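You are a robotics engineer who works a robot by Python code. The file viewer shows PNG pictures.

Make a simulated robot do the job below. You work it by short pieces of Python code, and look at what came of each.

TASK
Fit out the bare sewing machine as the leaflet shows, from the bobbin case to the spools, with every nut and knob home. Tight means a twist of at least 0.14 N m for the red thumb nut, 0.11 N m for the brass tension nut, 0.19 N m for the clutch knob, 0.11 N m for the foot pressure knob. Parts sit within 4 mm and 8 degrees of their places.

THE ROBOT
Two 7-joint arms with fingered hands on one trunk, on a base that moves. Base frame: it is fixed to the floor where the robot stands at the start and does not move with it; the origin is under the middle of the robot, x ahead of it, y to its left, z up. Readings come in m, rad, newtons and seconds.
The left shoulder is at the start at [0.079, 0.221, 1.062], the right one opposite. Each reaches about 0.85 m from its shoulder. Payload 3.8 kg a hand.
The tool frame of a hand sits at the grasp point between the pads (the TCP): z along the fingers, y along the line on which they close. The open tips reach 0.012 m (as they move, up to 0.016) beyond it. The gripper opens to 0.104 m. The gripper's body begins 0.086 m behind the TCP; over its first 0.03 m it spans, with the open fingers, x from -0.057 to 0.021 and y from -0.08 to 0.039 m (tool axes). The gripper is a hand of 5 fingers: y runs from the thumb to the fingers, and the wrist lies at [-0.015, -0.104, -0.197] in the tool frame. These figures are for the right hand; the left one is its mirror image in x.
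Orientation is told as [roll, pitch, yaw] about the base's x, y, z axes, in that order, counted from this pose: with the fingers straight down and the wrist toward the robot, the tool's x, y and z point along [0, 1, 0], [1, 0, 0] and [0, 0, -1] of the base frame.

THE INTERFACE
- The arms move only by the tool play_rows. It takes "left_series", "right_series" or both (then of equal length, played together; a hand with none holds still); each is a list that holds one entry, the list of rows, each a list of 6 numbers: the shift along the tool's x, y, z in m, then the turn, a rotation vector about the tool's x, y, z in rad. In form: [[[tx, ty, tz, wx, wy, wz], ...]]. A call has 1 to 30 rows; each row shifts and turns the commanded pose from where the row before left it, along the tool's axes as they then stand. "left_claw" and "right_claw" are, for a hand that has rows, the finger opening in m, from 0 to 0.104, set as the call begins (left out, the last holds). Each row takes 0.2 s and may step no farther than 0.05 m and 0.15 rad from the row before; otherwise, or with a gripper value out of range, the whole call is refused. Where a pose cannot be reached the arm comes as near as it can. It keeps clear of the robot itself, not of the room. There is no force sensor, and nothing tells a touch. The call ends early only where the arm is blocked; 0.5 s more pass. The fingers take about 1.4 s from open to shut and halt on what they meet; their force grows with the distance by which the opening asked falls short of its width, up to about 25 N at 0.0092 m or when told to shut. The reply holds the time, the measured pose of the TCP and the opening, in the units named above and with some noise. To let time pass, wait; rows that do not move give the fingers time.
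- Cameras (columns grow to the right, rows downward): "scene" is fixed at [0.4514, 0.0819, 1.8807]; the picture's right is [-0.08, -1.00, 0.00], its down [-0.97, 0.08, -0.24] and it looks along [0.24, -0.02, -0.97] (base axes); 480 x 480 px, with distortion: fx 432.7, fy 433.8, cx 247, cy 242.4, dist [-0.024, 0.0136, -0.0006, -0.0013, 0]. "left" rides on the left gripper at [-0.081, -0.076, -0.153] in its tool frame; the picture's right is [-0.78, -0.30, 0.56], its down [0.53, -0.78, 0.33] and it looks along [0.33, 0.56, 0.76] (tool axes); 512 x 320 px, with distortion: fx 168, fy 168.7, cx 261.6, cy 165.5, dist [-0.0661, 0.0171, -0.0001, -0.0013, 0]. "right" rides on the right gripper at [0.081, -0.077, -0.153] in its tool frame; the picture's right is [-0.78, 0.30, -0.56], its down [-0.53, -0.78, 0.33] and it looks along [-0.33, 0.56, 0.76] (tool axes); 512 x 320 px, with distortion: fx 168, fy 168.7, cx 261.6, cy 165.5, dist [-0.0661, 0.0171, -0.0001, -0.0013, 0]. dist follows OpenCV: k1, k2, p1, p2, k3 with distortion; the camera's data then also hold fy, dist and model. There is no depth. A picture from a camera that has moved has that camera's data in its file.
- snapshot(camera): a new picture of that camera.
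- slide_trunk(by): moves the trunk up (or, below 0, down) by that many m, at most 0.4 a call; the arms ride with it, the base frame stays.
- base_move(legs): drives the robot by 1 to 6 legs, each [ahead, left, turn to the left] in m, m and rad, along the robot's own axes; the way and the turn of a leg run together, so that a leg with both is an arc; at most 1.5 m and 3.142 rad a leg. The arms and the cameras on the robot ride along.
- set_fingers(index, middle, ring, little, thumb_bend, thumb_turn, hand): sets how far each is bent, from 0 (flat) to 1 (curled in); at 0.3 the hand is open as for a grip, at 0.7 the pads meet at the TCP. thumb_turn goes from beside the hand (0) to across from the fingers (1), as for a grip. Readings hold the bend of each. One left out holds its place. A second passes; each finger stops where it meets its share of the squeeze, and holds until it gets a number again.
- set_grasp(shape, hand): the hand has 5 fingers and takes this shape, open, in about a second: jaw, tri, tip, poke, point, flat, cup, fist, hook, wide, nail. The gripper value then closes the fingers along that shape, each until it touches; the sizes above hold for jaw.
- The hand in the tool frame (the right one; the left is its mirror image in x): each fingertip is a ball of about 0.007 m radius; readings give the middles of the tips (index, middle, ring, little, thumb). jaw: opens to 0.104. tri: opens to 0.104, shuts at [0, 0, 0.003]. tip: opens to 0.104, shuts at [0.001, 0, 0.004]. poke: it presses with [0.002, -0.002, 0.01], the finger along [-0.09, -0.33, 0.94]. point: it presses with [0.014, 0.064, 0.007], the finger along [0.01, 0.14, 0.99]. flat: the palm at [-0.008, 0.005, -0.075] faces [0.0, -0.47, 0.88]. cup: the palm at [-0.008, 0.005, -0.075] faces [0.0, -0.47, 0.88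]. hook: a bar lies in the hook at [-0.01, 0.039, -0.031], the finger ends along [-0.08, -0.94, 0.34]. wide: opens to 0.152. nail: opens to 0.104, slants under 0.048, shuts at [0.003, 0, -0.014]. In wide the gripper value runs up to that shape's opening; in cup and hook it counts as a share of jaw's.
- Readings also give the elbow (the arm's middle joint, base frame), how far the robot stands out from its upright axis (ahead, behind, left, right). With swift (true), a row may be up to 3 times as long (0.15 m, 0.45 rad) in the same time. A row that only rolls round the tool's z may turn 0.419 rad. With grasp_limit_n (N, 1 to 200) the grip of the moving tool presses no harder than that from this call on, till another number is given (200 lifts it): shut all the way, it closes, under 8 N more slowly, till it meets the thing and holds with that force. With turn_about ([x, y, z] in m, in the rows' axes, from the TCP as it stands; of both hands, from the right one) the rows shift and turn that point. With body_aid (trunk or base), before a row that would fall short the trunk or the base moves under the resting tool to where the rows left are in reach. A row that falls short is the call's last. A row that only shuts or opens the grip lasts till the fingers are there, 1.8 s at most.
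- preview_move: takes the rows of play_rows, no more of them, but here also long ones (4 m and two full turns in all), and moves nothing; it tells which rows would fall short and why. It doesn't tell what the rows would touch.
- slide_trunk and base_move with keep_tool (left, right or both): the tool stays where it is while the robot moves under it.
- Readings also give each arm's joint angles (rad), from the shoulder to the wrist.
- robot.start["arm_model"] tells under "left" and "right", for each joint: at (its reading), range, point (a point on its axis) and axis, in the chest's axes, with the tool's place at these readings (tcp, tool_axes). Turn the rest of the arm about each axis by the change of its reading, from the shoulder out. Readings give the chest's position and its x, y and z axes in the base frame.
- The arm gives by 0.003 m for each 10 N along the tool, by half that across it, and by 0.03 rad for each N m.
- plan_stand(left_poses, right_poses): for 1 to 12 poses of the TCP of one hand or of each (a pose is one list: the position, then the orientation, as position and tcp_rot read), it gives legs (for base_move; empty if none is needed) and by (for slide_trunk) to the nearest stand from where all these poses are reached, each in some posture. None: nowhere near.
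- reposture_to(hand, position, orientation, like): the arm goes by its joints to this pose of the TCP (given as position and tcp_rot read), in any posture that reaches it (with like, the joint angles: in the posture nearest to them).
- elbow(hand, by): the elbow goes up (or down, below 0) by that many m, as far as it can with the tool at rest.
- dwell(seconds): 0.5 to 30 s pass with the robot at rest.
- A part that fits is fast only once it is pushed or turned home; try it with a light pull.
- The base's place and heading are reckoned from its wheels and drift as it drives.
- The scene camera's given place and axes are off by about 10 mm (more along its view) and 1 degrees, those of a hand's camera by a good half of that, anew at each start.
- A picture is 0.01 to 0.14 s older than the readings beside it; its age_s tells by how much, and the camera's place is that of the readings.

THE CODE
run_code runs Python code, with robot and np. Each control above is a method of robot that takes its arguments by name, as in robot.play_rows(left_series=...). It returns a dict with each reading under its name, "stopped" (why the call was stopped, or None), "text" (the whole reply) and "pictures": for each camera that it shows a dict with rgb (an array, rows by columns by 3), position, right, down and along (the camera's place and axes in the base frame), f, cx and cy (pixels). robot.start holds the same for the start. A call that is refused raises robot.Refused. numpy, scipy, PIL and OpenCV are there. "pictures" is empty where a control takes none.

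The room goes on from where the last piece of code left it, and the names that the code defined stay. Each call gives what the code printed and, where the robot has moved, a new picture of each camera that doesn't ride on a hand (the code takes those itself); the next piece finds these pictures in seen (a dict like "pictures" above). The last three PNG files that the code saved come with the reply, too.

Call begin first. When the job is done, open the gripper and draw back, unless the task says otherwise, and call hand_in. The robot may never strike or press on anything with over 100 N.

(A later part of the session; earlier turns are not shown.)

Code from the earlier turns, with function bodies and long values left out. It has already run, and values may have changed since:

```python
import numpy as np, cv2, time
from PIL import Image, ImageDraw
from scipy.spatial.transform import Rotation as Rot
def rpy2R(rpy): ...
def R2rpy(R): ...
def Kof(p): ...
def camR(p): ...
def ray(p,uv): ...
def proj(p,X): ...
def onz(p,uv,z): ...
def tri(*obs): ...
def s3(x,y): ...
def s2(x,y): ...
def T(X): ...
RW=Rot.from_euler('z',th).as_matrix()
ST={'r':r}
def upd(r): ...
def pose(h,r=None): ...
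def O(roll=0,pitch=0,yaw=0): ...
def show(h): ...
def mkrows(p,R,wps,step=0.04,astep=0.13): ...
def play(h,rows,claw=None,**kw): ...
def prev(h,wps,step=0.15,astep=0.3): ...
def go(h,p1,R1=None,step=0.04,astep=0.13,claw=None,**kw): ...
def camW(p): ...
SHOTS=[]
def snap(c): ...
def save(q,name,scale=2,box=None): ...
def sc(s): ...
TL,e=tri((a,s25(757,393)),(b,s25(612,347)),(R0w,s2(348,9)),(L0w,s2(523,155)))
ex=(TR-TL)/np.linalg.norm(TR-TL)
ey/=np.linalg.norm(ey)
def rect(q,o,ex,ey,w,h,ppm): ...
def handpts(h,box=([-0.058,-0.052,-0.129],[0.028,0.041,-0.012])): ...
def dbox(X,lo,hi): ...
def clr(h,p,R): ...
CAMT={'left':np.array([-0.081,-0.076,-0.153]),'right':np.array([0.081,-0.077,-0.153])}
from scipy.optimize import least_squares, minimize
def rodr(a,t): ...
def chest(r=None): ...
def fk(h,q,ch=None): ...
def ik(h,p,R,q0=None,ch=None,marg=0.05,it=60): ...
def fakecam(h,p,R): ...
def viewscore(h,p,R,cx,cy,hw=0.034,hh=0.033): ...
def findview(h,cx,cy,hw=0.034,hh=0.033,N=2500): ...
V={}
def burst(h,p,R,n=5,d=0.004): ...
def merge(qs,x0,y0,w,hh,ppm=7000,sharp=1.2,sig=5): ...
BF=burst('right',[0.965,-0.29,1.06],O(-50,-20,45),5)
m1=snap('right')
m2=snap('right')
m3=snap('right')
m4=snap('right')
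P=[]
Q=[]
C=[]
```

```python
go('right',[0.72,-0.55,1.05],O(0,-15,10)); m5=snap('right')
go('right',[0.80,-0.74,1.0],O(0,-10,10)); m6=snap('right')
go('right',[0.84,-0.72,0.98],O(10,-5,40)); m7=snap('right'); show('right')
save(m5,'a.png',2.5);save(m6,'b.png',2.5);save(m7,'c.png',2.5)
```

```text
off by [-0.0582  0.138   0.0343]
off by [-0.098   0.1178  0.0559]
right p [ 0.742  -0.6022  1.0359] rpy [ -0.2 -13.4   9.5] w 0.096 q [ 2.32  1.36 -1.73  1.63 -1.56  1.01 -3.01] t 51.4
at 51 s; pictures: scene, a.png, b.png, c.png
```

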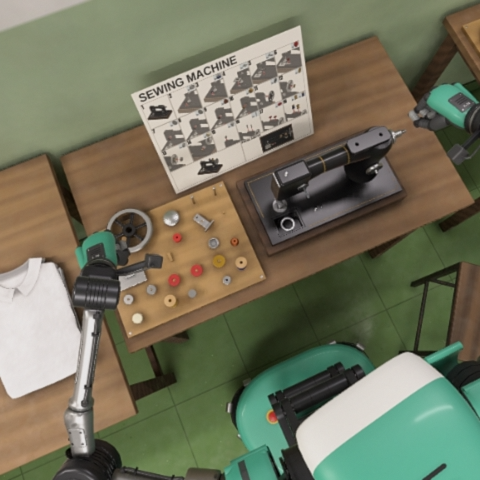

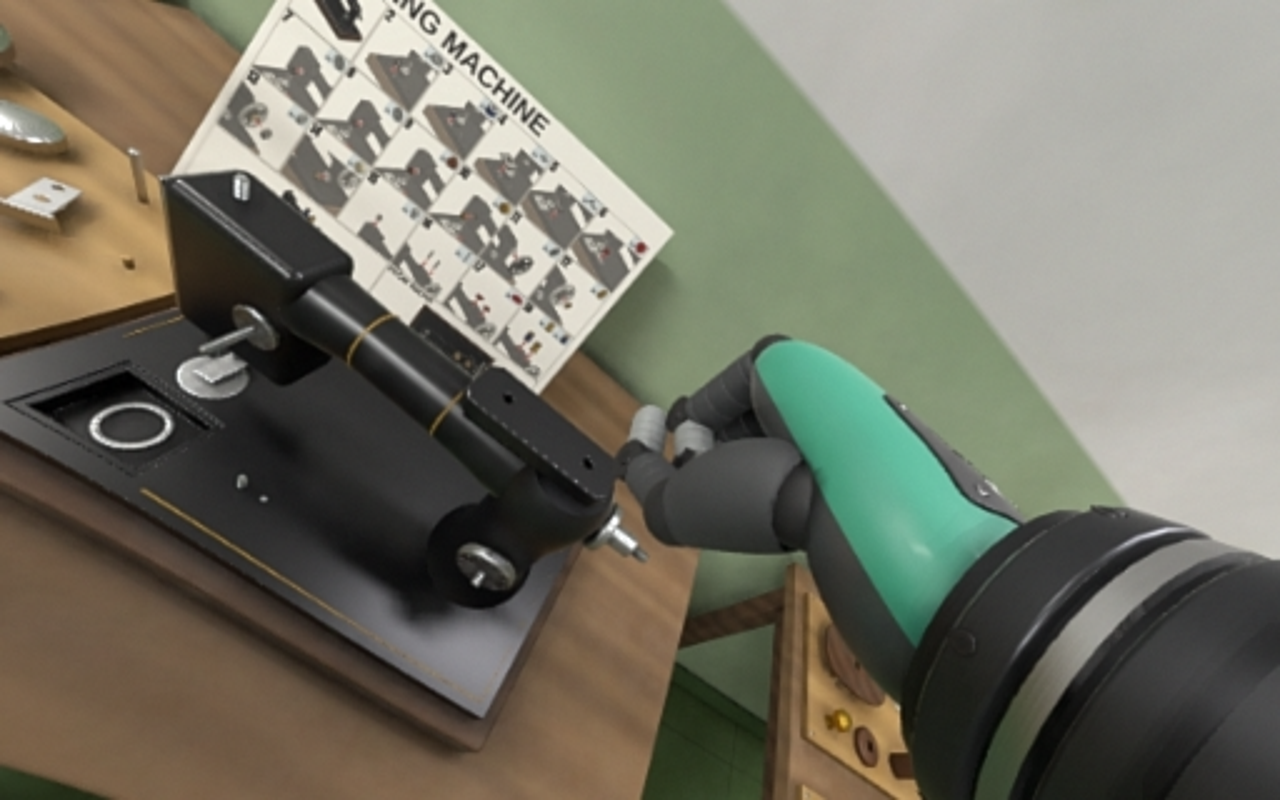

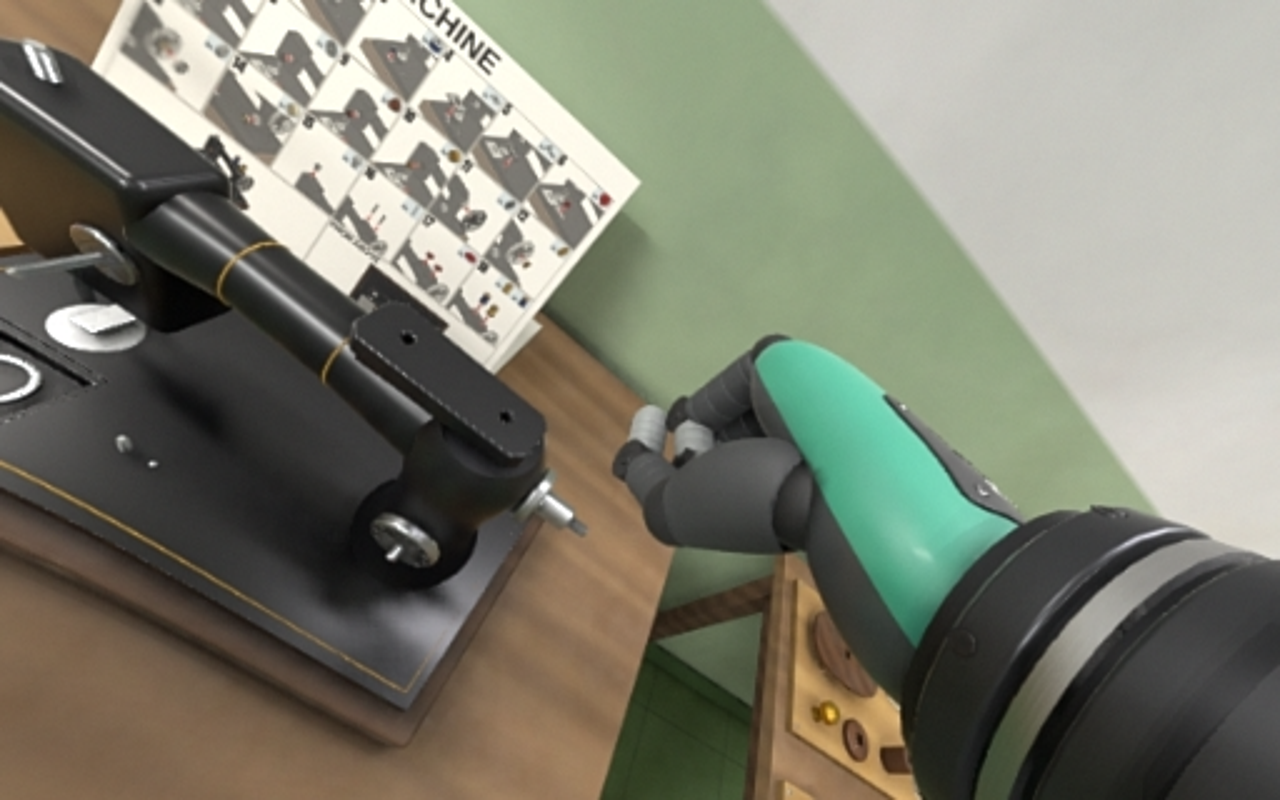

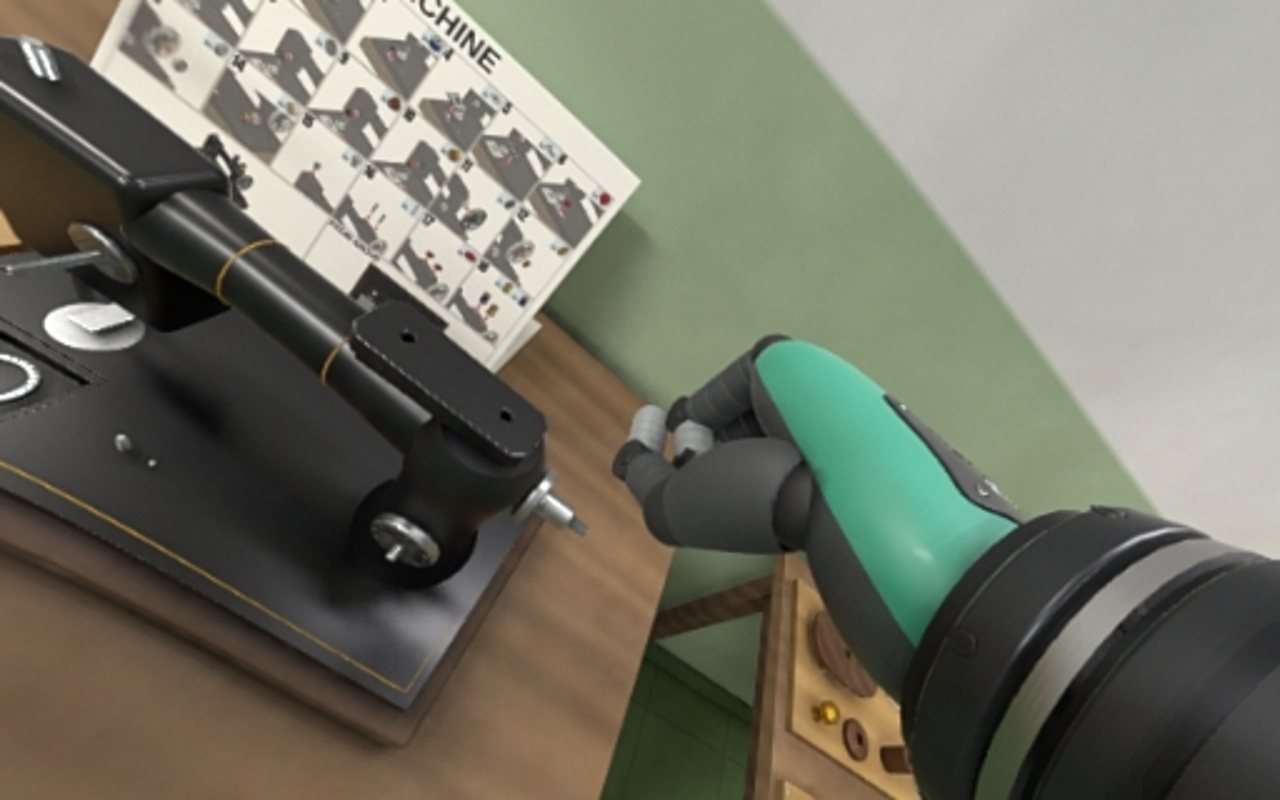

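```python
go('left',[0.70,0.17,0.90],O(0,0,0)); b1=snap('left')
go('left',[0.82,0.14,0.90],O(0,0,0)); b2=snap('left')
go('left',[0.80,0.0,0.90],O(0,0,0)); b3=snap('left')
go('left',[0.70,0.02,0.88],O(0,-10,0)); b4=snap('left'); show('left')
save(b1,'a.png',2.5);save(b2,'b.png',2.5);save(b4,'c.png',2.5)
```

```text
left p [0.7008 0.0198 0.8793] rpy [ -0.5 -10.2  -0. ] w 0.0962 q [ 1.44  1.17 -1.18  2.14  0.79 -1.2   1.03] t 56.2
at 56 s; pictures: scene, a.png, b.png, c.png
```

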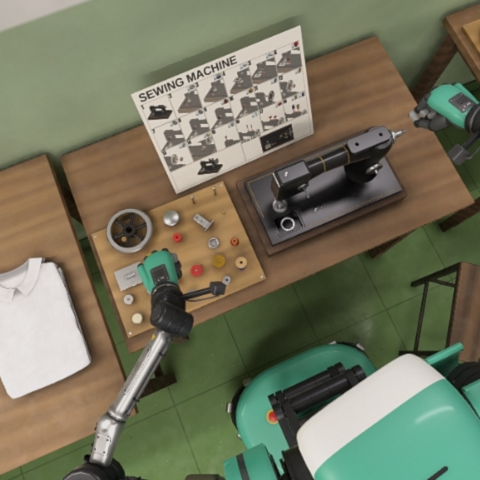

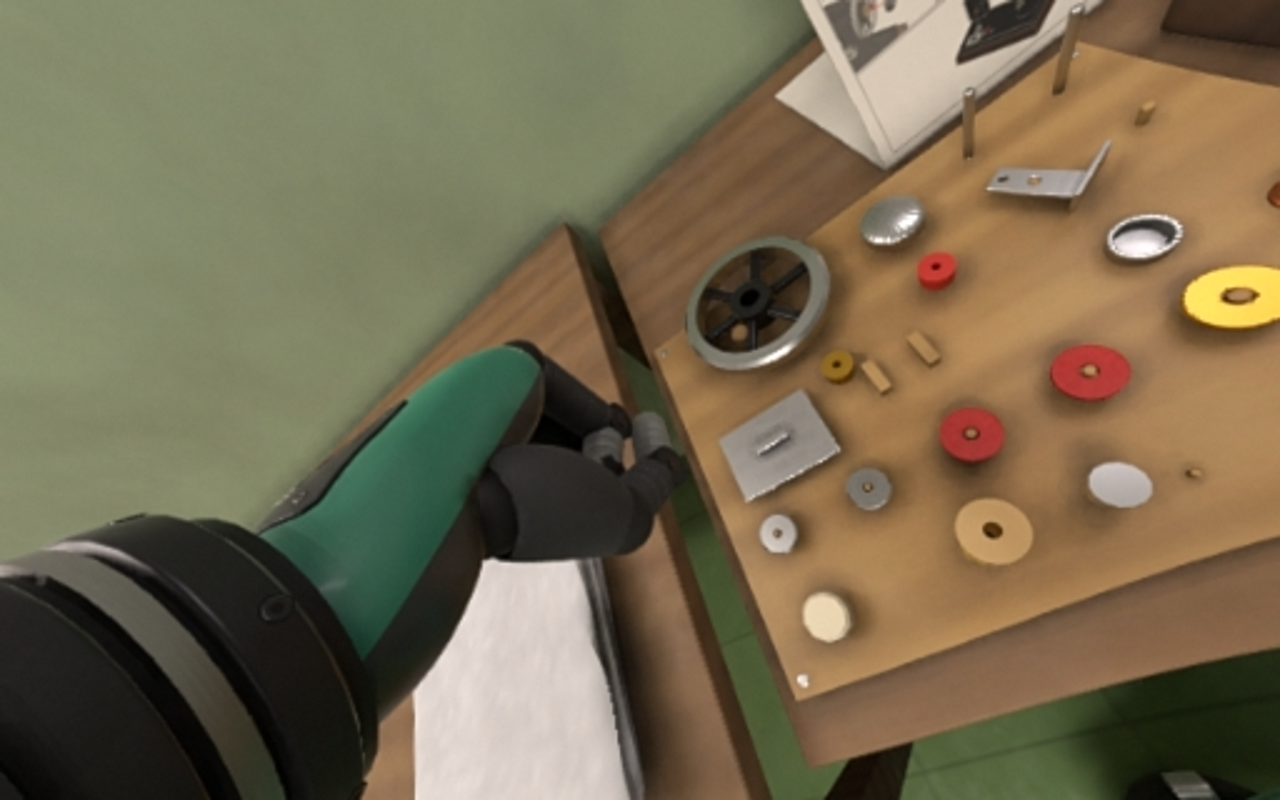

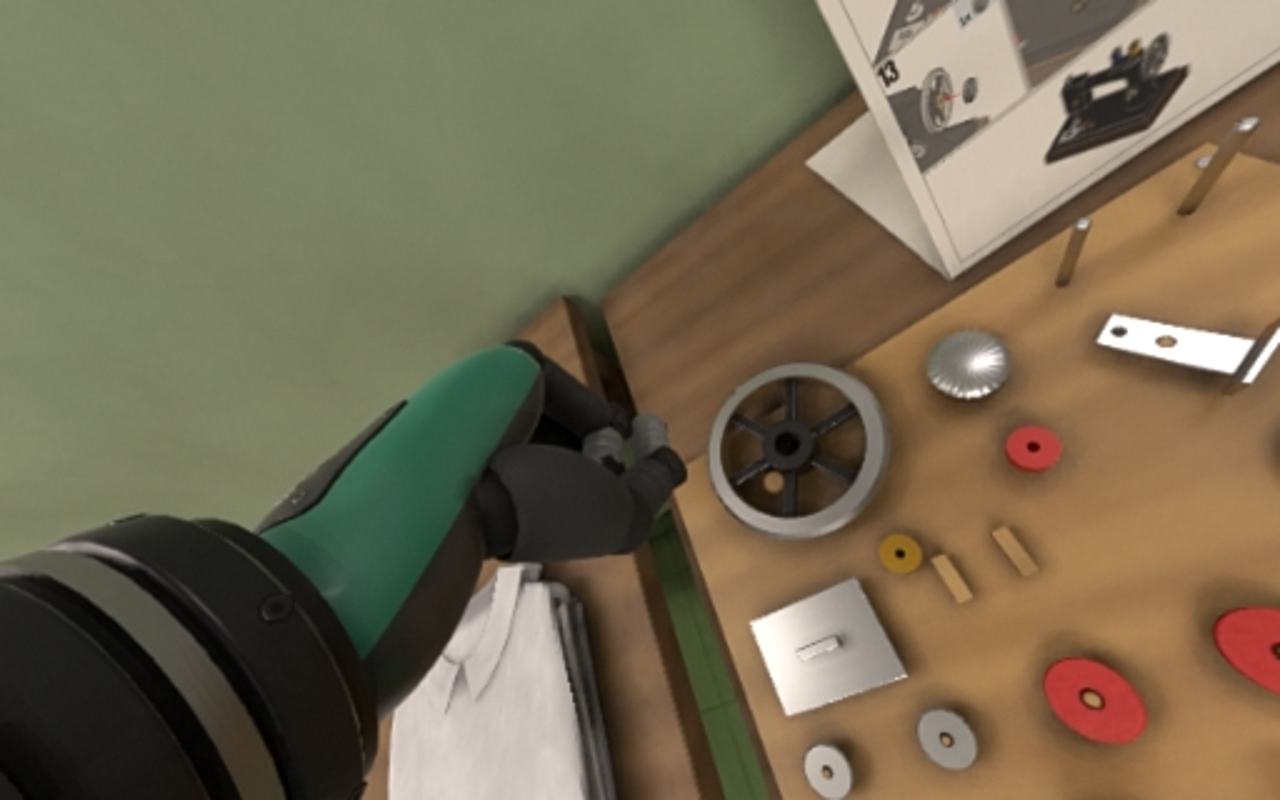

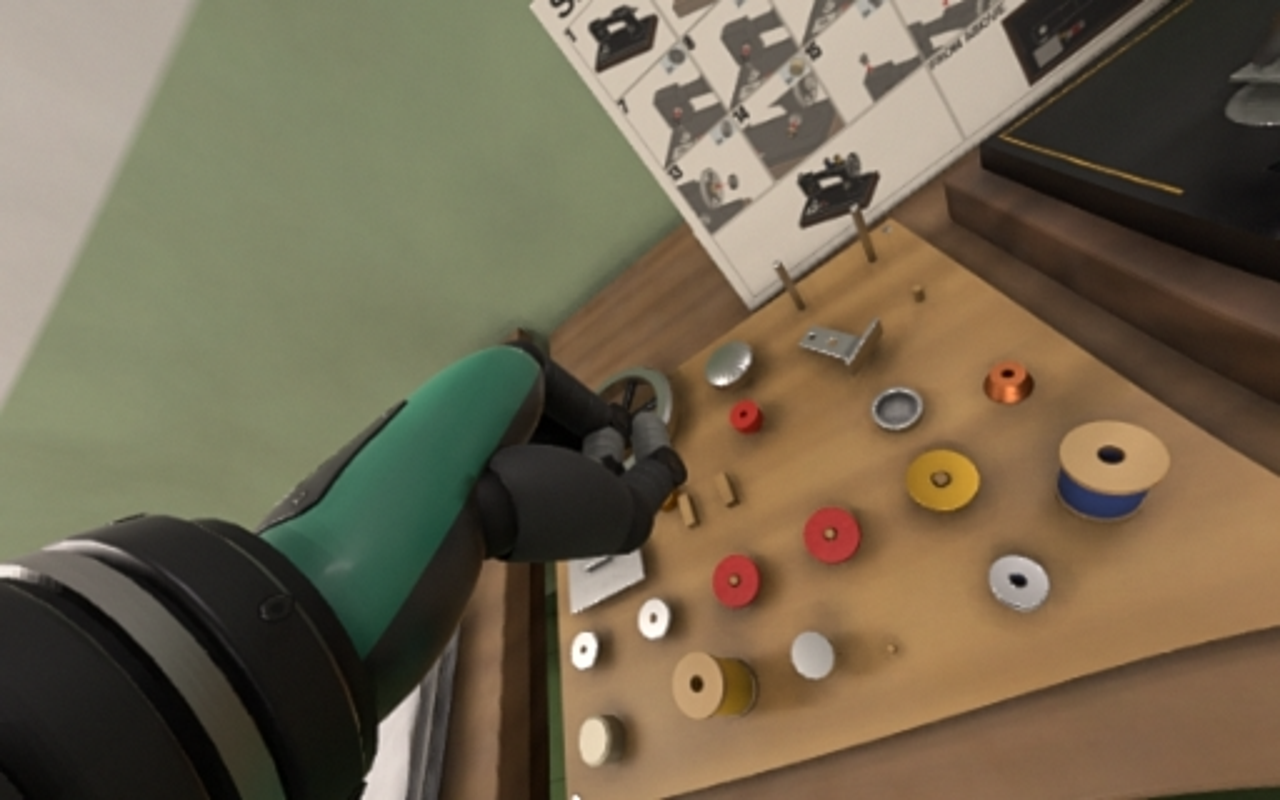

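```python
from scipy.sparse import lil_matrix
def projc(c,q):
    z=c[...,2]; x=c[...,0]/z; y=c[...,1]/z; r2=x*x+y*y
    k1,k2,p1,p2,_=q['dist']; f=1+k1*r2+k2*r2*r2
    return np.stack([q['f']*(x*f+2*p1*x*y+p2*(r2+2*x*x))+q['cx'],q['fy']*(y*f+p1*(r2+2*y*y)+2*p2*x*y)+q['cy']],-1)
def proj(q,X): return projc((np.array(X,float)-q['position'])@camR(q),q)
PPM=1500
def gray(q): 
    g=rect(q,TL,ex,ey,0.43,0.30,PPM); return g.mean(2).astype(np.float32),(g.sum(2)>0)
def norm(g):
    g=cv2.GaussianBlur(g,(0,0),1.8); m=cv2.GaussianBlur(g,(0,0),14); return ((g-m)/(m+20)).astype(np.float32)
REFQ=m1
gr,mr=gray(REFQ); nr=norm(gr)
Image.fromarray(gr.astype(np.uint8)).resize((1290,900)).save('a.png')
FP=cv2.goodFeaturesToTrack(nr,150,0.05,18,mask=cv2.erode(mr.astype(np.uint8),np.ones((41,41),np.uint8)),blockSize=15)[:,0]
FP=FP[(FP[:,0]>22)&(FP[:,0]<610)&(FP[:,1]>22)&(FP[:,1]<425)].astype(int); print(len(FP))
def match(q,sr=16,hw=16):
    g,m=gray(q); n=norm(g); out={}; P=sr+hw+2
    n=cv2.copyMakeBorder(n,P,P,P,P,cv2.BORDER_CONSTANT,value=0); m=np.pad(m,P)
    for i,(x,y) in enumerate(FP):
        t=nr[y-hw:y+hw+1,x-hw:x+hw+1]; w=n[y+P-hw-sr:y+P+hw+sr+1,x+P-hw-sr:x+P+hw+sr+1]
        c=cv2.matchTemplate(w,t,cv2.TM_CCOEFF_NORMED); _,mx,_,(u,v)=cv2.minMaxLoc(c)
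        if mx<0.88 or min(u,v)==0 or max(u,v)==2*sr: continue
        if not m[y+P+v-sr-hw-2:y+P+v-sr+hw+3,x+P+u-sr-hw-2:x+P+u-sr+hw+3].all(): continue
        du=0.5*(c[v,u-1]-c[v,u+1])/(c[v,u-1]-2*c[v,u]+c[v,u+1]); dv=0.5*(c[v-1,u]-c[v+1,u])/(c[v-1,u]-2*c[v,u]+c[v+1,u])
        out[i]=proj(q,TL+ex*(x+u+du-sr)/PPM+ey*(y+v+dv-sr)/PPM)
    return out
for q in SHOTS:
    q['m']=match(q); print(q['id'],q['cam'],len(q['m']),end=' | ')
```

```text
134
0 left 112 | 1 left 102 | 2 left 49 | 3 left 47 | 4 left 50 | 5 left 49 | 6 left 48 | 7 left 15 | 8 left 15 | 9 left 15 | 10 left 16 | 11 left 21 | 12 left 21 | 13 left 22 | 14 left 22 | 15 left 35 | 16 right 63 | 17 right 45 | 18 right 45 | 19 right 46 | 20 right 47 | 21 right 16 | 22 right 14 | 23 right 17 | 24 right 17 | 25 right 115 | 26 right 117 | 27 right 117 | 28 right 117 | 29 right 117 | 30 right 134 | 31 right 126 | 32 right 101 | 33 right 94 | 34 right 110 | 35 right 100 | 36 right 100 | 37 left 0 | 38 left 10 | 39 left 39 | 40 left 42 |
at 56 s; pictures: a.png
```

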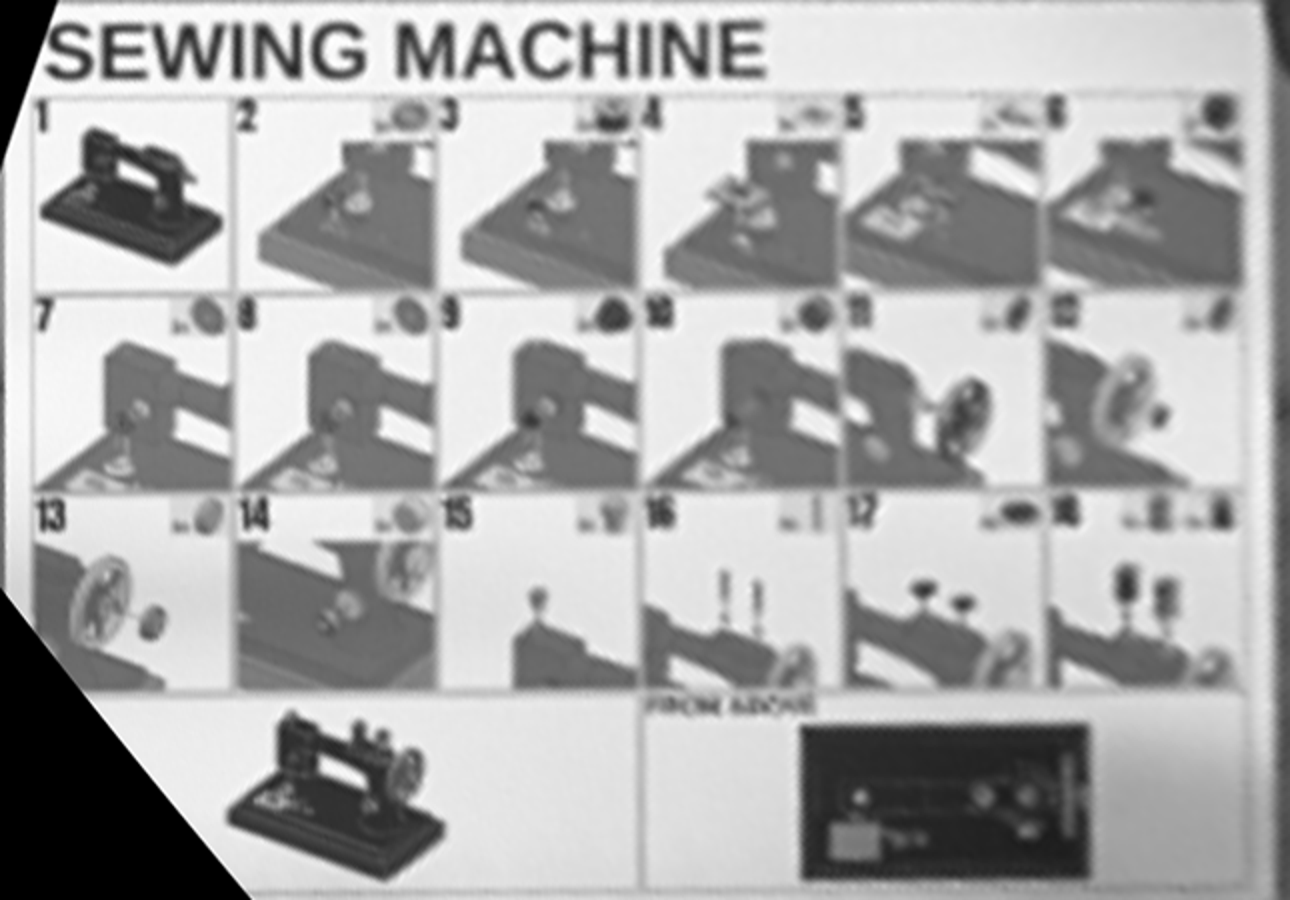

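```python
def ortho(M): return Rot.from_matrix(M).as_matrix()
for q in SHOTS:
    q['Rn']=ortho(camR(q)); q['pn']=q['position'].copy()
# nominal mount
for h in('left','right'):
    qs=[q for q in SHOTS if q['cam']==h]
    t=np.array([q['tR'].T@(q['pn']-q['tp']) for q in qs]); Rs=Rot.from_matrix([q['tR'].T@q['Rn'] for q in qs])
    print(h,t.mean(0),t.std(0),(Rs.mean().inv()*Rs).as_rotvec().std(0)); CAMT[h]=t.mean(0); ST['CR'+h]=Rs.mean().as_matrix()
def BA(shots,sp=0.0005,sr_=0.001,intr=False):
    n=len(shots); nf=len(FP)
    obs=[(np.array(list(q['m'].keys())),np.array(list(q['m'].values()))) for q in shots]
    def unpack(x): return x[:18].reshape(2,9),x[18:24],x[24:24+2*nf].reshape(-1,2),x[24+2*nf:].reshape(-1,6)
    B=np.array([ex,ey,np.cross(ex,ey)]).T
    def res(x):
        he,pl,fp,dp=unpack(x); xy=FP/PPM+fp
        X=TL+pl[:3]+np.c_[xy,np.zeros(nf)]@(B@Rot.from_rotvec(pl[3:]).as_matrix()).T; out=[]
        for q,(ii,uv),d in zip(shots,obs,dp):
            e=he[int(q['cam']=='right')]; R=q['Rn']@Rot.from_rotvec(e[3:6]+d[3:]).as_matrix(); p=q['pn']+q['Rn']@e[:3]+d[:3]
            qq=dict(f=q['f']*(1+e[6]),fy=q['fy']*(1+e[6]),cx=q['cx']+e[7]*100,cy=q['cy']+e[8]*100,dist=q['dist'])
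            out.append(((projc((X[ii]-p)@R,qq)-uv)/0.2).ravel())
        out.append((dp/np.array([sp]*3+[sr_]*3)).ravel()); out.append(fp.ravel()/0.02); out.append(he[:,6:].ravel()/(0.02 if intr else 1e-6)); out.append(pl/0.1)
        return np.concatenate(out)
    x0=np.zeros(24+2*nf+6*n)
    s=least_squares(res,x0,loss='soft_l1',x_scale=0.001,max_nfev=15)
    he,pl,fp,dp=unpack(s.x); rr=res(s.x); k=sum(2*len(o[0]) for o in obs)
    print('rms px',0.2*np.sqrt(np.mean(rr[:k]**2)),'med',0.2*np.median(np.abs(rr[:k])),'cost',s.cost); print(he)
    cov=np.linalg.inv(s.jac.T@s.jac); print('sd',np.sqrt(np.diag(cov))[:18].reshape(2,9))
    X=TL+pl[:3]+np.c_[FP/PPM+fp,np.zeros(nf)]@(B@Rot.from_rotvec(pl[3:]).as_matrix()).T
    return he,dp,X
sh=[q for q in SHOTS if len(q['m'])>=10]
t0=time.time();he,dp,LX=BA(sh); print(time.time()-t0)
for q,d in zip(sh,dp): print(q['id'],(d*1000).round(2))
```

```text
left [-0.0817 -0.0773 -0.1527] [0.0009 0.001  0.0011] [0.0011 0.0015 0.001 ]
right [ 0.0811 -0.0769 -0.1532] [0.0008 0.0011 0.0008] [0.0015 0.0015 0.0013]
rms px 0.3149424148342966 med 0.0436650683676163 cost 814.9900089393424
[[ 0.0013 -0.0006 -0.0027  0.002   0.0014 -0.0037  0.     -0.     -0.    ]
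 [ 0.0011 -0.0011 -0.0039 -0.0077  0.0061  0.0042  0.     -0.     -0.    ]]
sd [[0.0006 0.0006 0.0004 0.0009 0.0009 0.0009 0.     0.     0.    ]
 [0.0005 0.0005 0.0005 0.0009 0.0008 0.0009 0.     0.     0.    ]]
39.435526847839355
0 [ 0.52 -0.62  1.53  0.54 -0.27 -1.89]
1 [ 0.35 -0.02  0.49  0.89 -0.35  0.16]
2 [-0.39  0.15  0.05  0.05 -0.35  0.4 ]
3 [ 0.19  0.66  0.56 -0.56 -0.27 -0.56]
4 [-0.03  0.03  0.83  0.12 -0.62 -0.16]
5 [-0.73 -0.73 -0.04  0.21 -0.02  0.29]
6 [ 0.5  -0.12 -0.22 -0.24 -0.05 -0.12]
7 [-1.34  1.56 -0.86 -0.45  0.03  0.18]
8 [ 1.08  1.21 -0.12  0.08 -0.18  0.29]
9 [ 0.26 -0.22  0.28 -0.    0.11 -0.23]
10 [-0.32  0.67  1.62 -0.46 -0.09 -0.39]
11 [ 0.37  0.59 -0.75  0.47 -0.22  0.93]
12 [ 0.32  0.38 -0.07 -0.02  0.02  0.13]
13 [ 0.06 -1.15 -0.32 -0.37  0.64 -0.2 ]
14 [-0.21  0.15 -0.76 -0.32  0.3   0.28]
15 [-0.09  0.18  0.58  0.15  0.35 -0.96]
16 [-0.35 -0.83 -0.02 -0.3   0.39 -0.42]
17 [ 0.66  1.64 -1.51  0.09  0.02 -0.25]
18 [-0.03  1.26 -0.94 -1.   -0.71  1.06]
19 [-0.46  1.27 -0.06 -0.3   0.08  0.27]
20 [ 0.41  1.72  0.75 -0.36 -0.08  1.71]
21 [ 1.42  0.34  0.36 -0.1  -0.14  0.64]
22 [ 0.38  1.01  0.16  0.4  -0.02  0.22]
23 [ 1.79  0.91 -0.93  0.12 -0.34  0.25]
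24 [ 1.25  0.36 -0.72  0.03 -0.34  0.14]
25 [-1.07  1.55  0.47 -0.58 -0.37  1.26]
26 [ 0.92  0.24 -0.37  1.05  0.37  0.04]
27 [-0.29  0.74  0.38  0.61  0.13  1.31]
28 [-0.05  0.6  -0.69  0.18 -0.24  0.47]
29 [ 0.3   1.47  0.3   1.11 -0.27  0.08]
30 [-0.24 -0.35  0.12 -0.86  0.51 -0.37]
31 [-0.33 -2.01  1.03  0.18  2.75 -1.67]
32 [-1.08 -2.52 -0.97 -0.94  0.61 -1.18]
33 [-0.54 -2.61 -1.71 -2.28 -0.19  0.99]
34 [ 0.62 -2.73 -0.13 -0.35  2.08 -1.24]
35 [-0.38 -2.9  -0.3  -0.73 -0.06  0.08]
36 [-0.05 -3.58 -1.08 -1.17  0.43 -0.74]
38 [-0.43 -0.78 -0.16  0.08  0.17  0.48]
39 [-0.95 -0.73  0.58  0.29  1.56 -1.23]
40 [-1.83 -0.85  0.95  0.74  0.24 -0.04]
at 56 s; pictures: none, as the robot has not moved
```

```python
def snap(c):
    r=robot.snapshot(camera=c); q=camW(r['pictures'][c]); q['cam']=c
    if c!='scene':
        q['tp'],q['tR']=pose(c); q['tips']=np.array(ST['r'][c+'_fingertips']); q['q']=np.array(ST['r'][c+'_joint angles']); q['ch']=chest()
    q['Rn']=ortho(camR(q)); q['pn']=q['position'].copy(); q['rd']={k:v for k,v in ST['r'].items() if k not in('pictures','text')}
    q['id']=len(SHOTS); SHOTS.append(q); return q
def repost(h,p,R,like=None):
    a=dict(hand=h,position=[float(x) for x in RW@np.array(p)],orientation=[float(x) for x in R2rpy(RW@R)])
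    if like is not None: a['like']=[float(x) for x in like]
    return upd(robot.reposture_to(**a))
go('right',[0.70,-0.52,1.2],O(0,-25,0)); show('right')
q0=np.array(ST['r']['right_joint angles']); q1=q0.copy(); q1[4]+=np.pi; q1[5]*=-1; q1[6]+=np.pi
q1,e=ik('right',np.array([0.72,-0.5,1.2]),O(0,-30,0),q1); print(q1,e)
try:
    r=repost('right',[0.72,-0.5,1.2],O(0,-30,0),q1); print(r['text'])
except robot.Refused as e: print(e)
```

```text
off by [-0.002   0.0027 -0.0016]
right p [ 0.698  -0.5173  1.1984] rpy [ -0.  -25.    0.2] w 0.096 q [ 2.48  1.25 -1.5   1.82 -1.78  1.29 -2.55] t 57.7
[ 2.4563  1.2246 -1.5212  1.8508  1.2606 -1.1928  0.6806] 1.532239530473372e-05
time_s: 62.3
left_position: [0.6558, 0.2523, 0.8805]
left_tcp_rot: [-0.007, -0.174, 0.336]
left_grip_width: 0.0962
left_shape: fist
left_bend: [1.0, 1.0, 1.0, 1.0, 0.86, 0.85]
left_fingertips: [[-0.0048, -0.0059, -0.058], [0.0103, -0.0067, -0.0577], [0.0255, -0.0093, -0.0635], [0.037, -0.0091, -0.0655], [-0.0195, 0.0179, -0.0197]]
left_joint angles: [1.447, 1.166, -1.175, 2.136, 0.803, -1.208, 1.023]
left_elbow: [0.2331, 0.3809, 1.0193]
right_position: [0.8459, -0.2305, 1.2002]
right_tcp_rot: [0.003, -0.528, 0.339]
right_grip_width: 0.096
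right_shape: fist
right_bend: [1.0, 1.0, 1.0, 1.0, 0.86, 0.85]
right_fingertips: [[0.0048, -0.0055, -0.0576], [-0.0094, -0.0073, -0.0573], [-0.026, -0.0101, -0.0633], [-0.0374, -0.0093, -0.0654], [0.0194, 0.0184, -0.0188]]
right_joint angles: [2.402, 1.223, -1.454, 1.85, 1.248, -1.208, 0.675]
right_elbow: [0.5276, -0.5371, 1.1338]
trunk travel left (down, up): [-0.15, 0.306]
robot x, y, heading: [0.1881, -0.1416, 0.341]
stands out: [0.605, 0.35, 0.551, 0.553]
chest position: [0.2298, -0.1273, 1.0683]
chest axes: [[0.9139, 0.3224, -0.2466], [-0.3327, 0.943, 0.0], [0.2325, 0.082, 0.9691]]
at 62 s; pictures: scene
```

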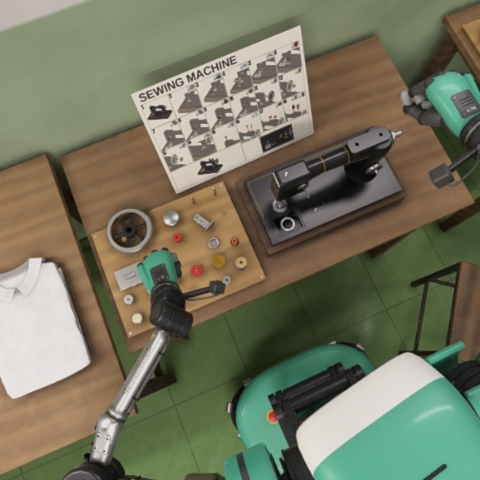

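```python
HE={'left':he[0,:6].copy(),'right':he[1,:6].copy()}
def pnp(q,X,uv,R,p):
    def res(x): return ((projc((X-(p+x[:3]))@(R@Rot.from_rotvec(x[3:]).as_matrix()),q)-uv)/0.1).ravel()
    s=least_squares(res,np.zeros(6),loss='cauchy',x_scale=0.001)
    return p+s.x[:3],R@Rot.from_rotvec(s.x[3:]).as_matrix(),0.1*np.median(np.abs(s.fun))
def cam2tool(h,p,R):
    e=HE[h]; Rn=R@Rot.from_rotvec(e[3:]).as_matrix().T; pn=p-Rn@e[:3]; tR=Rn@ST['CR'+h].T; return pn-tR@CAMT[h],tR
def vistool(q):
    q['m']=match(q); ii=np.array(list(q['m'].keys())); uv=np.array(list(q['m'].values()))
    p,R,e=pnp(q,LX[ii],uv,q['Rn'],q['pn']); return cam2tool(q['cam'],p,R)
CMD={'right':(np.array([0.72,-0.5,1.2]),O(0,-30,0))}
def goc(h,p1,R1=None,step=0.04,astep=0.13,claw=None,**kw):
    p,R=CMD[h]; R1=R if R1 is None else R1; r=play(h,mkrows(p,R,[(p1,R1)],step,astep),claw,**kw); CMD[h]=(np.array(p1,float),R1); return r
rvd=lambda A,B:Rot.from_matrix(A@B.T).as_rotvec()
TS=[]
for d in [[0,0,0],[0.002,0,0],[0.002,0.002,0],[0,0,0],[0,0,0.0005],[0,0,0.001],[0,0,0],[0,0.03,0],[0,0,0],[0,-0.03,0],[0,0,0],[0,0,0],[0,0,0]]:
    goc('right',np.array([0.88,-0.36,1.08])+d,O(-10,-25,10)); q=snap('right'); c,cR=CMD['right']; vp,vR=vistool(q); fp,fR,_,_=fk('right',q['q'],q['ch'])
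    np_=q['pn']-(q['Rn']@ST['CRright'].T)@CAMT['right']
    print(d,'vis',((vp-c)*1e3).round(2),(rvd(vR,cR)*1e3).round(1),'read',((q['tp']-c)*1e3).round(1),(rvd(q['tR'],cR)*1e3).round(1),'cam',((np_-c)*1e3).round(1),'fk',((fp-c)*1e3).round(1),len(q['m']))
```

```text
[0, 0, 0] vis [-0.62 -0.16 -0.45] [-0.6  1.3  2. ] read [-0.1  0.7  0. ] [ 0.6 -0.6  2.4] cam [-1.  -0.8  0.8] fk [-1.2 -0.3  0.3] 128
[0.002, 0, 0] vis [-0.9  -0.82  0.59] [ 1.1 -1.5  2.6] read [-1.5 -1.1 -0.1] [ 3.6 -2.1  1.6] cam [-1.   0.2  0.5] fk [-0.9 -0.1  1. ] 129
[0.002, 0.002, 0] vis [-1.06 -1.3   0.1 ] [ 0.7 -1.9  2.4] read [-1. -0.  1.] [ 3.6 -2.1  1.6] cam [-0.9 -1.2  0.3] fk [-1.  -1.4  1. ] 128
[0, 0, 0] vis [-0.61 -0.84  0.4 ] [ 1.1 -2.7  1.9] read [-1.5 -0.2  0.7] [ 3.6 -2.1  1.6] cam [-0.6  0.3  0.1] fk [-0.6 -0.8  0.4] 129
[0, 0, 0.0005] vis [-0.14 -0.88  0.09] [ 1.  -1.6  2. ] read [-1.1 -0.2  0.4] [ 3.6 -2.1  1.6] cam [-0.2  0.3 -0.1] fk [-0.1 -1.   0.7] 129
[0, 0, 0.001] vis [ 0.12 -0.78  0.31] [ 0.9 -1.5  2.2] read [0.6 0.1 0.7] [ 3.6 -2.1  1.6] cam [ 1.3 -0.6  0.6] fk [ 0.3 -1.3  0.2] 129
[0, 0, 0] vis [ 0.04 -0.82  1.47] [ 1.1 -2.1  2.4] read [0.6 0.1 1.9] [ 3.6 -2.1  1.6] cam [ 1.2 -0.5  1.8] fk [ 0.3 -1.3  1.3] 129
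[0, 0.03, 0] vis [-0.64  0.28  0.69] [-0.4 -0.4  1.8] read [-0.3 -0.4 -0.3] [ 2.7 -2.2  1.2] cam [ 0.6  0.1 -0.6] fk [-0.7  0.4  1.6] 127
[0, 0, 0] vis [-0.81 -1.3   1.58] [ 2.8 -3.2  2.5] read [ 0.8 -0.6  1.4] [ 4.1 -5.   2.6] cam [-0.5  0.6  1.2] fk [-0.8 -0.4  1.8] 129
[0, -0.03, 0] vis [ 0.26 -0.37 -0.06] [ 0.9 -2.1  2.6] read [-0.   0.5 -1.2] [ 2.  -3.4  0.8] cam [ 0.2 -0.9 -0.3] fk [-0.   1.9 -0.3] 131
[0, 0, 0] vis [ 0.13 -0.37  0.79] [ 1.1 -1.6  2.3] read [0.1 1.4 0.4] [ 2.  -3.4  0.8] cam [0.5 0.9 1. ] fk [-0.1  2.1  0.9] 129
[0, 0, 0] vis [ 0.14 -0.14  0.92] [ 0.9 -1.8  2.2] read [0.1 1.5 0.5] [ 2.  -3.4  0.8] cam [0.5 1.  1.1] fk [-0.1  2.2  0.9] 129
[0, 0, 0] vis [ 0.1  -0.14  0.93] [ 0.8 -2.1  2.2] read [0.1 1.5 0.5] [ 2.  -3.4  0.8] cam [0.5 1.1 1.2] fk [-0.1  2.2  0.9] 129
at 72 s; pictures: scene
```

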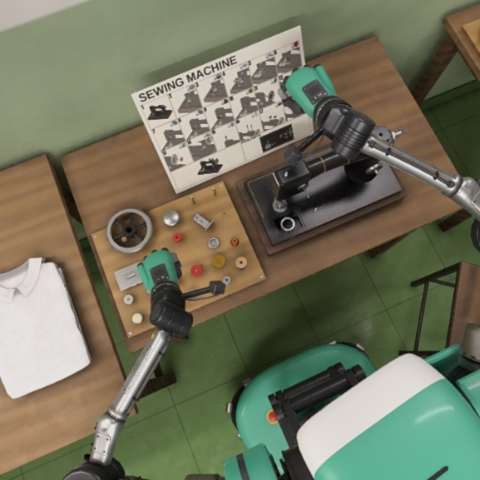

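```python
def snap(c):
    r=robot.snapshot(camera=c); q=camW(r['pictures'][c]); q['cam']=c
    if c!='scene':
        q['tp'],q['tR']=pose(c); q['tips']=np.array(ST['r'][c+'_fingertips']); q['q']=np.array(ST['r'][c+'_joint angles']); q['ch']=chest()
    q['cmd']={k:(v[0].copy(),v[1].copy()) for k,v in CMD.items()}
    q['Rn']=ortho(camR(q)); q['pn']=q['position'].copy(); q['rd']={k:v for k,v in ST['r'].items() if k not in('pictures','text')}
    q['id']=len(SHOTS); SHOTS.append(q); return q
def goc(h,p1,R1=None,step=0.04,astep=0.13,claw=None,check=True,**kw):
    p,R=CMD[h]; R1=R if R1 is None else R1; rows=mkrows(p,R,[(p1,R1)],step,astep)
    if check:
        for i in range(0,min(len(rows),30),30):
            t=robot.preview_move(**{h+'_series':[rows[i:i+30]]})['text']
            if not t.startswith('every row'): raise RuntimeError(t)
    r=play(h,rows,claw,**kw); CMD[h]=(np.array(p1,float),R1)
    p2,R2=pose(h)
    if np.linalg.norm(p2-CMD[h][0])>0.004 or np.linalg.norm(rvd(R2,R1))>0.02:
        print('OFF',(p2-CMD[h][0]),rvd(R2,R1)); print(r['text'][:300])
    return r
CS=[]
for p,o in [([0.86,-0.42,1.08],(0,-5,-25)),([0.76,-0.45,1.08],(15,-20,-20)),([0.70,-0.35,1.05],(0,-5,-10)),([0.66,-0.30,0.98],(0,-5,-30)),([0.66,-0.42,0.97],(0,-5,20)),
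            ([0.68,-0.55,1.02],(0,-10,0)),([0.76,-0.66,1.04],(0,-10,20)),([0.84,-0.72,1.02],(10,-5,35)),([0.82,-0.76,0.93],(25,-15,30)),([0.86,-0.70,1.06],(-10,-15,45)),([0.86,-0.52,1.08],(-20,-30,10))]:
    try: goc('right',np.array(p),O(*o))
    except RuntimeError as e: print(p,o,str(e)[:300]); continue
    q=snap('right'); CS.append(q); q['m']=match(q)
    if len(q['m'])>10:
        c,cR=CMD['right']; vp,vR=vistool(q); print(q['id'],p,o,'vis',((vp-c)*1e3).round(2),(rvd(vR,cR)*1e3).round(1),'read',((q['tp']-c)*1e3).round(1),(rvd(q['tR'],cR)*1e3).round(1),len(q['m']))
save(CS[4],'a.png',2.5);save(CS[-3],'b.png',2.5);save(CS[-4],'c.png',2.5)
```

```text
54 [0.86, -0.42, 1.08] (0, -5, -25) vis [ 0.88 -0.24  0.14] [-2.2  0.3 -2.4] read [ 0.9  0.4 -0.5] [ 1.5 -1.5 -0.8] 108
55 [0.76, -0.45, 1.08] (15, -20, -20) vis [ 0.51 -0.62 -3.09] [ 0.   4.6 -0.6] read [ 2.   1.7 -2.4] [-0.9  2.5 -1.9] 134
56 [0.7, -0.35, 1.05] (0, -5, -10) vis [-1.29  0.26  0.13] [-0.3  3.  -2.1] read [-0.2  2.4  0.1] [4.1 0.6 0.5] 124
57 [0.66, -0.3, 0.98] (0, -5, -30) vis [-0.88 -0.22  2.43] [0.6 7.7 0.1] read [-0.4  0.2 -0.1] [ 0.9 -2.5  4.4] 87
58 [0.66, -0.42, 0.97] (0, -5, 20) vis [ 1.03 -3.1  -2.21] [-5.1 -0.1  0.8] read [0.4 0.1 0.1] [-1.4  0.9 -1.5] 95
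59 [0.68, -0.55, 1.02] (0, -10, 0) vis [-1.44 -3.95 -3.09] [ 0.9 -6.1  1.1] read [-0.8  0.7  0.4] [ 1.  -3.5 -0.2] 72
60 [0.76, -0.66, 1.04] (0, -10, 20) vis [ 2.67 -3.68 -0.2 ] [0.3 3.9 7.2] read [2.9 0.1 2.7] [3.5 1.9 6.3] 49
[0.84, -0.72, 1.02] (10, -5, 35) right hand would fall short: row 2, 3 (row 2: the arm is stretched; short by 0.019 m and 0.07 rad; no clear posture reaches the last pose from here; it does with the base 0.2 m ahead and 0.0 to the left; with body_aid the robot looks for a place from which the rows are in reach)
right fingertips at 
[0.82, -0.76, 0.93] (25, -15, 30) right hand would fall short: row 3, 4, 5 (row 3: the arm is stretched; short by 0.022 m and 0.07 rad; no clear posture reaches the last pose from here; it does with the base 0.141 m ahead and -0.141 to the left; with body_aid the robot looks for a place from which the rows are in reach)
right finger
[0.86, -0.7, 1.06] (-10, -15, 45) right hand would fall short: row 3, 4 (row 3: the arm is stretched; short by 0.011 m and 0.035 rad; no clear posture reaches the last pose from here; it does with the base 0.071 m ahead and -0.071 to the left; it does with the tool turned by [-0.209, -0.454, -0.14] rad about the base axes; with body
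61 [0.86, -0.52, 1.08] (-20, -30, 10) vis [-0.32 -2.09  0.51] [-0.5  3.7  0.3] read [-0.5 -0.6  0.6] [-1.6  4.4 -0.3] 79
at 85 s; pictures: scene, a.png, b.png, c.png
```

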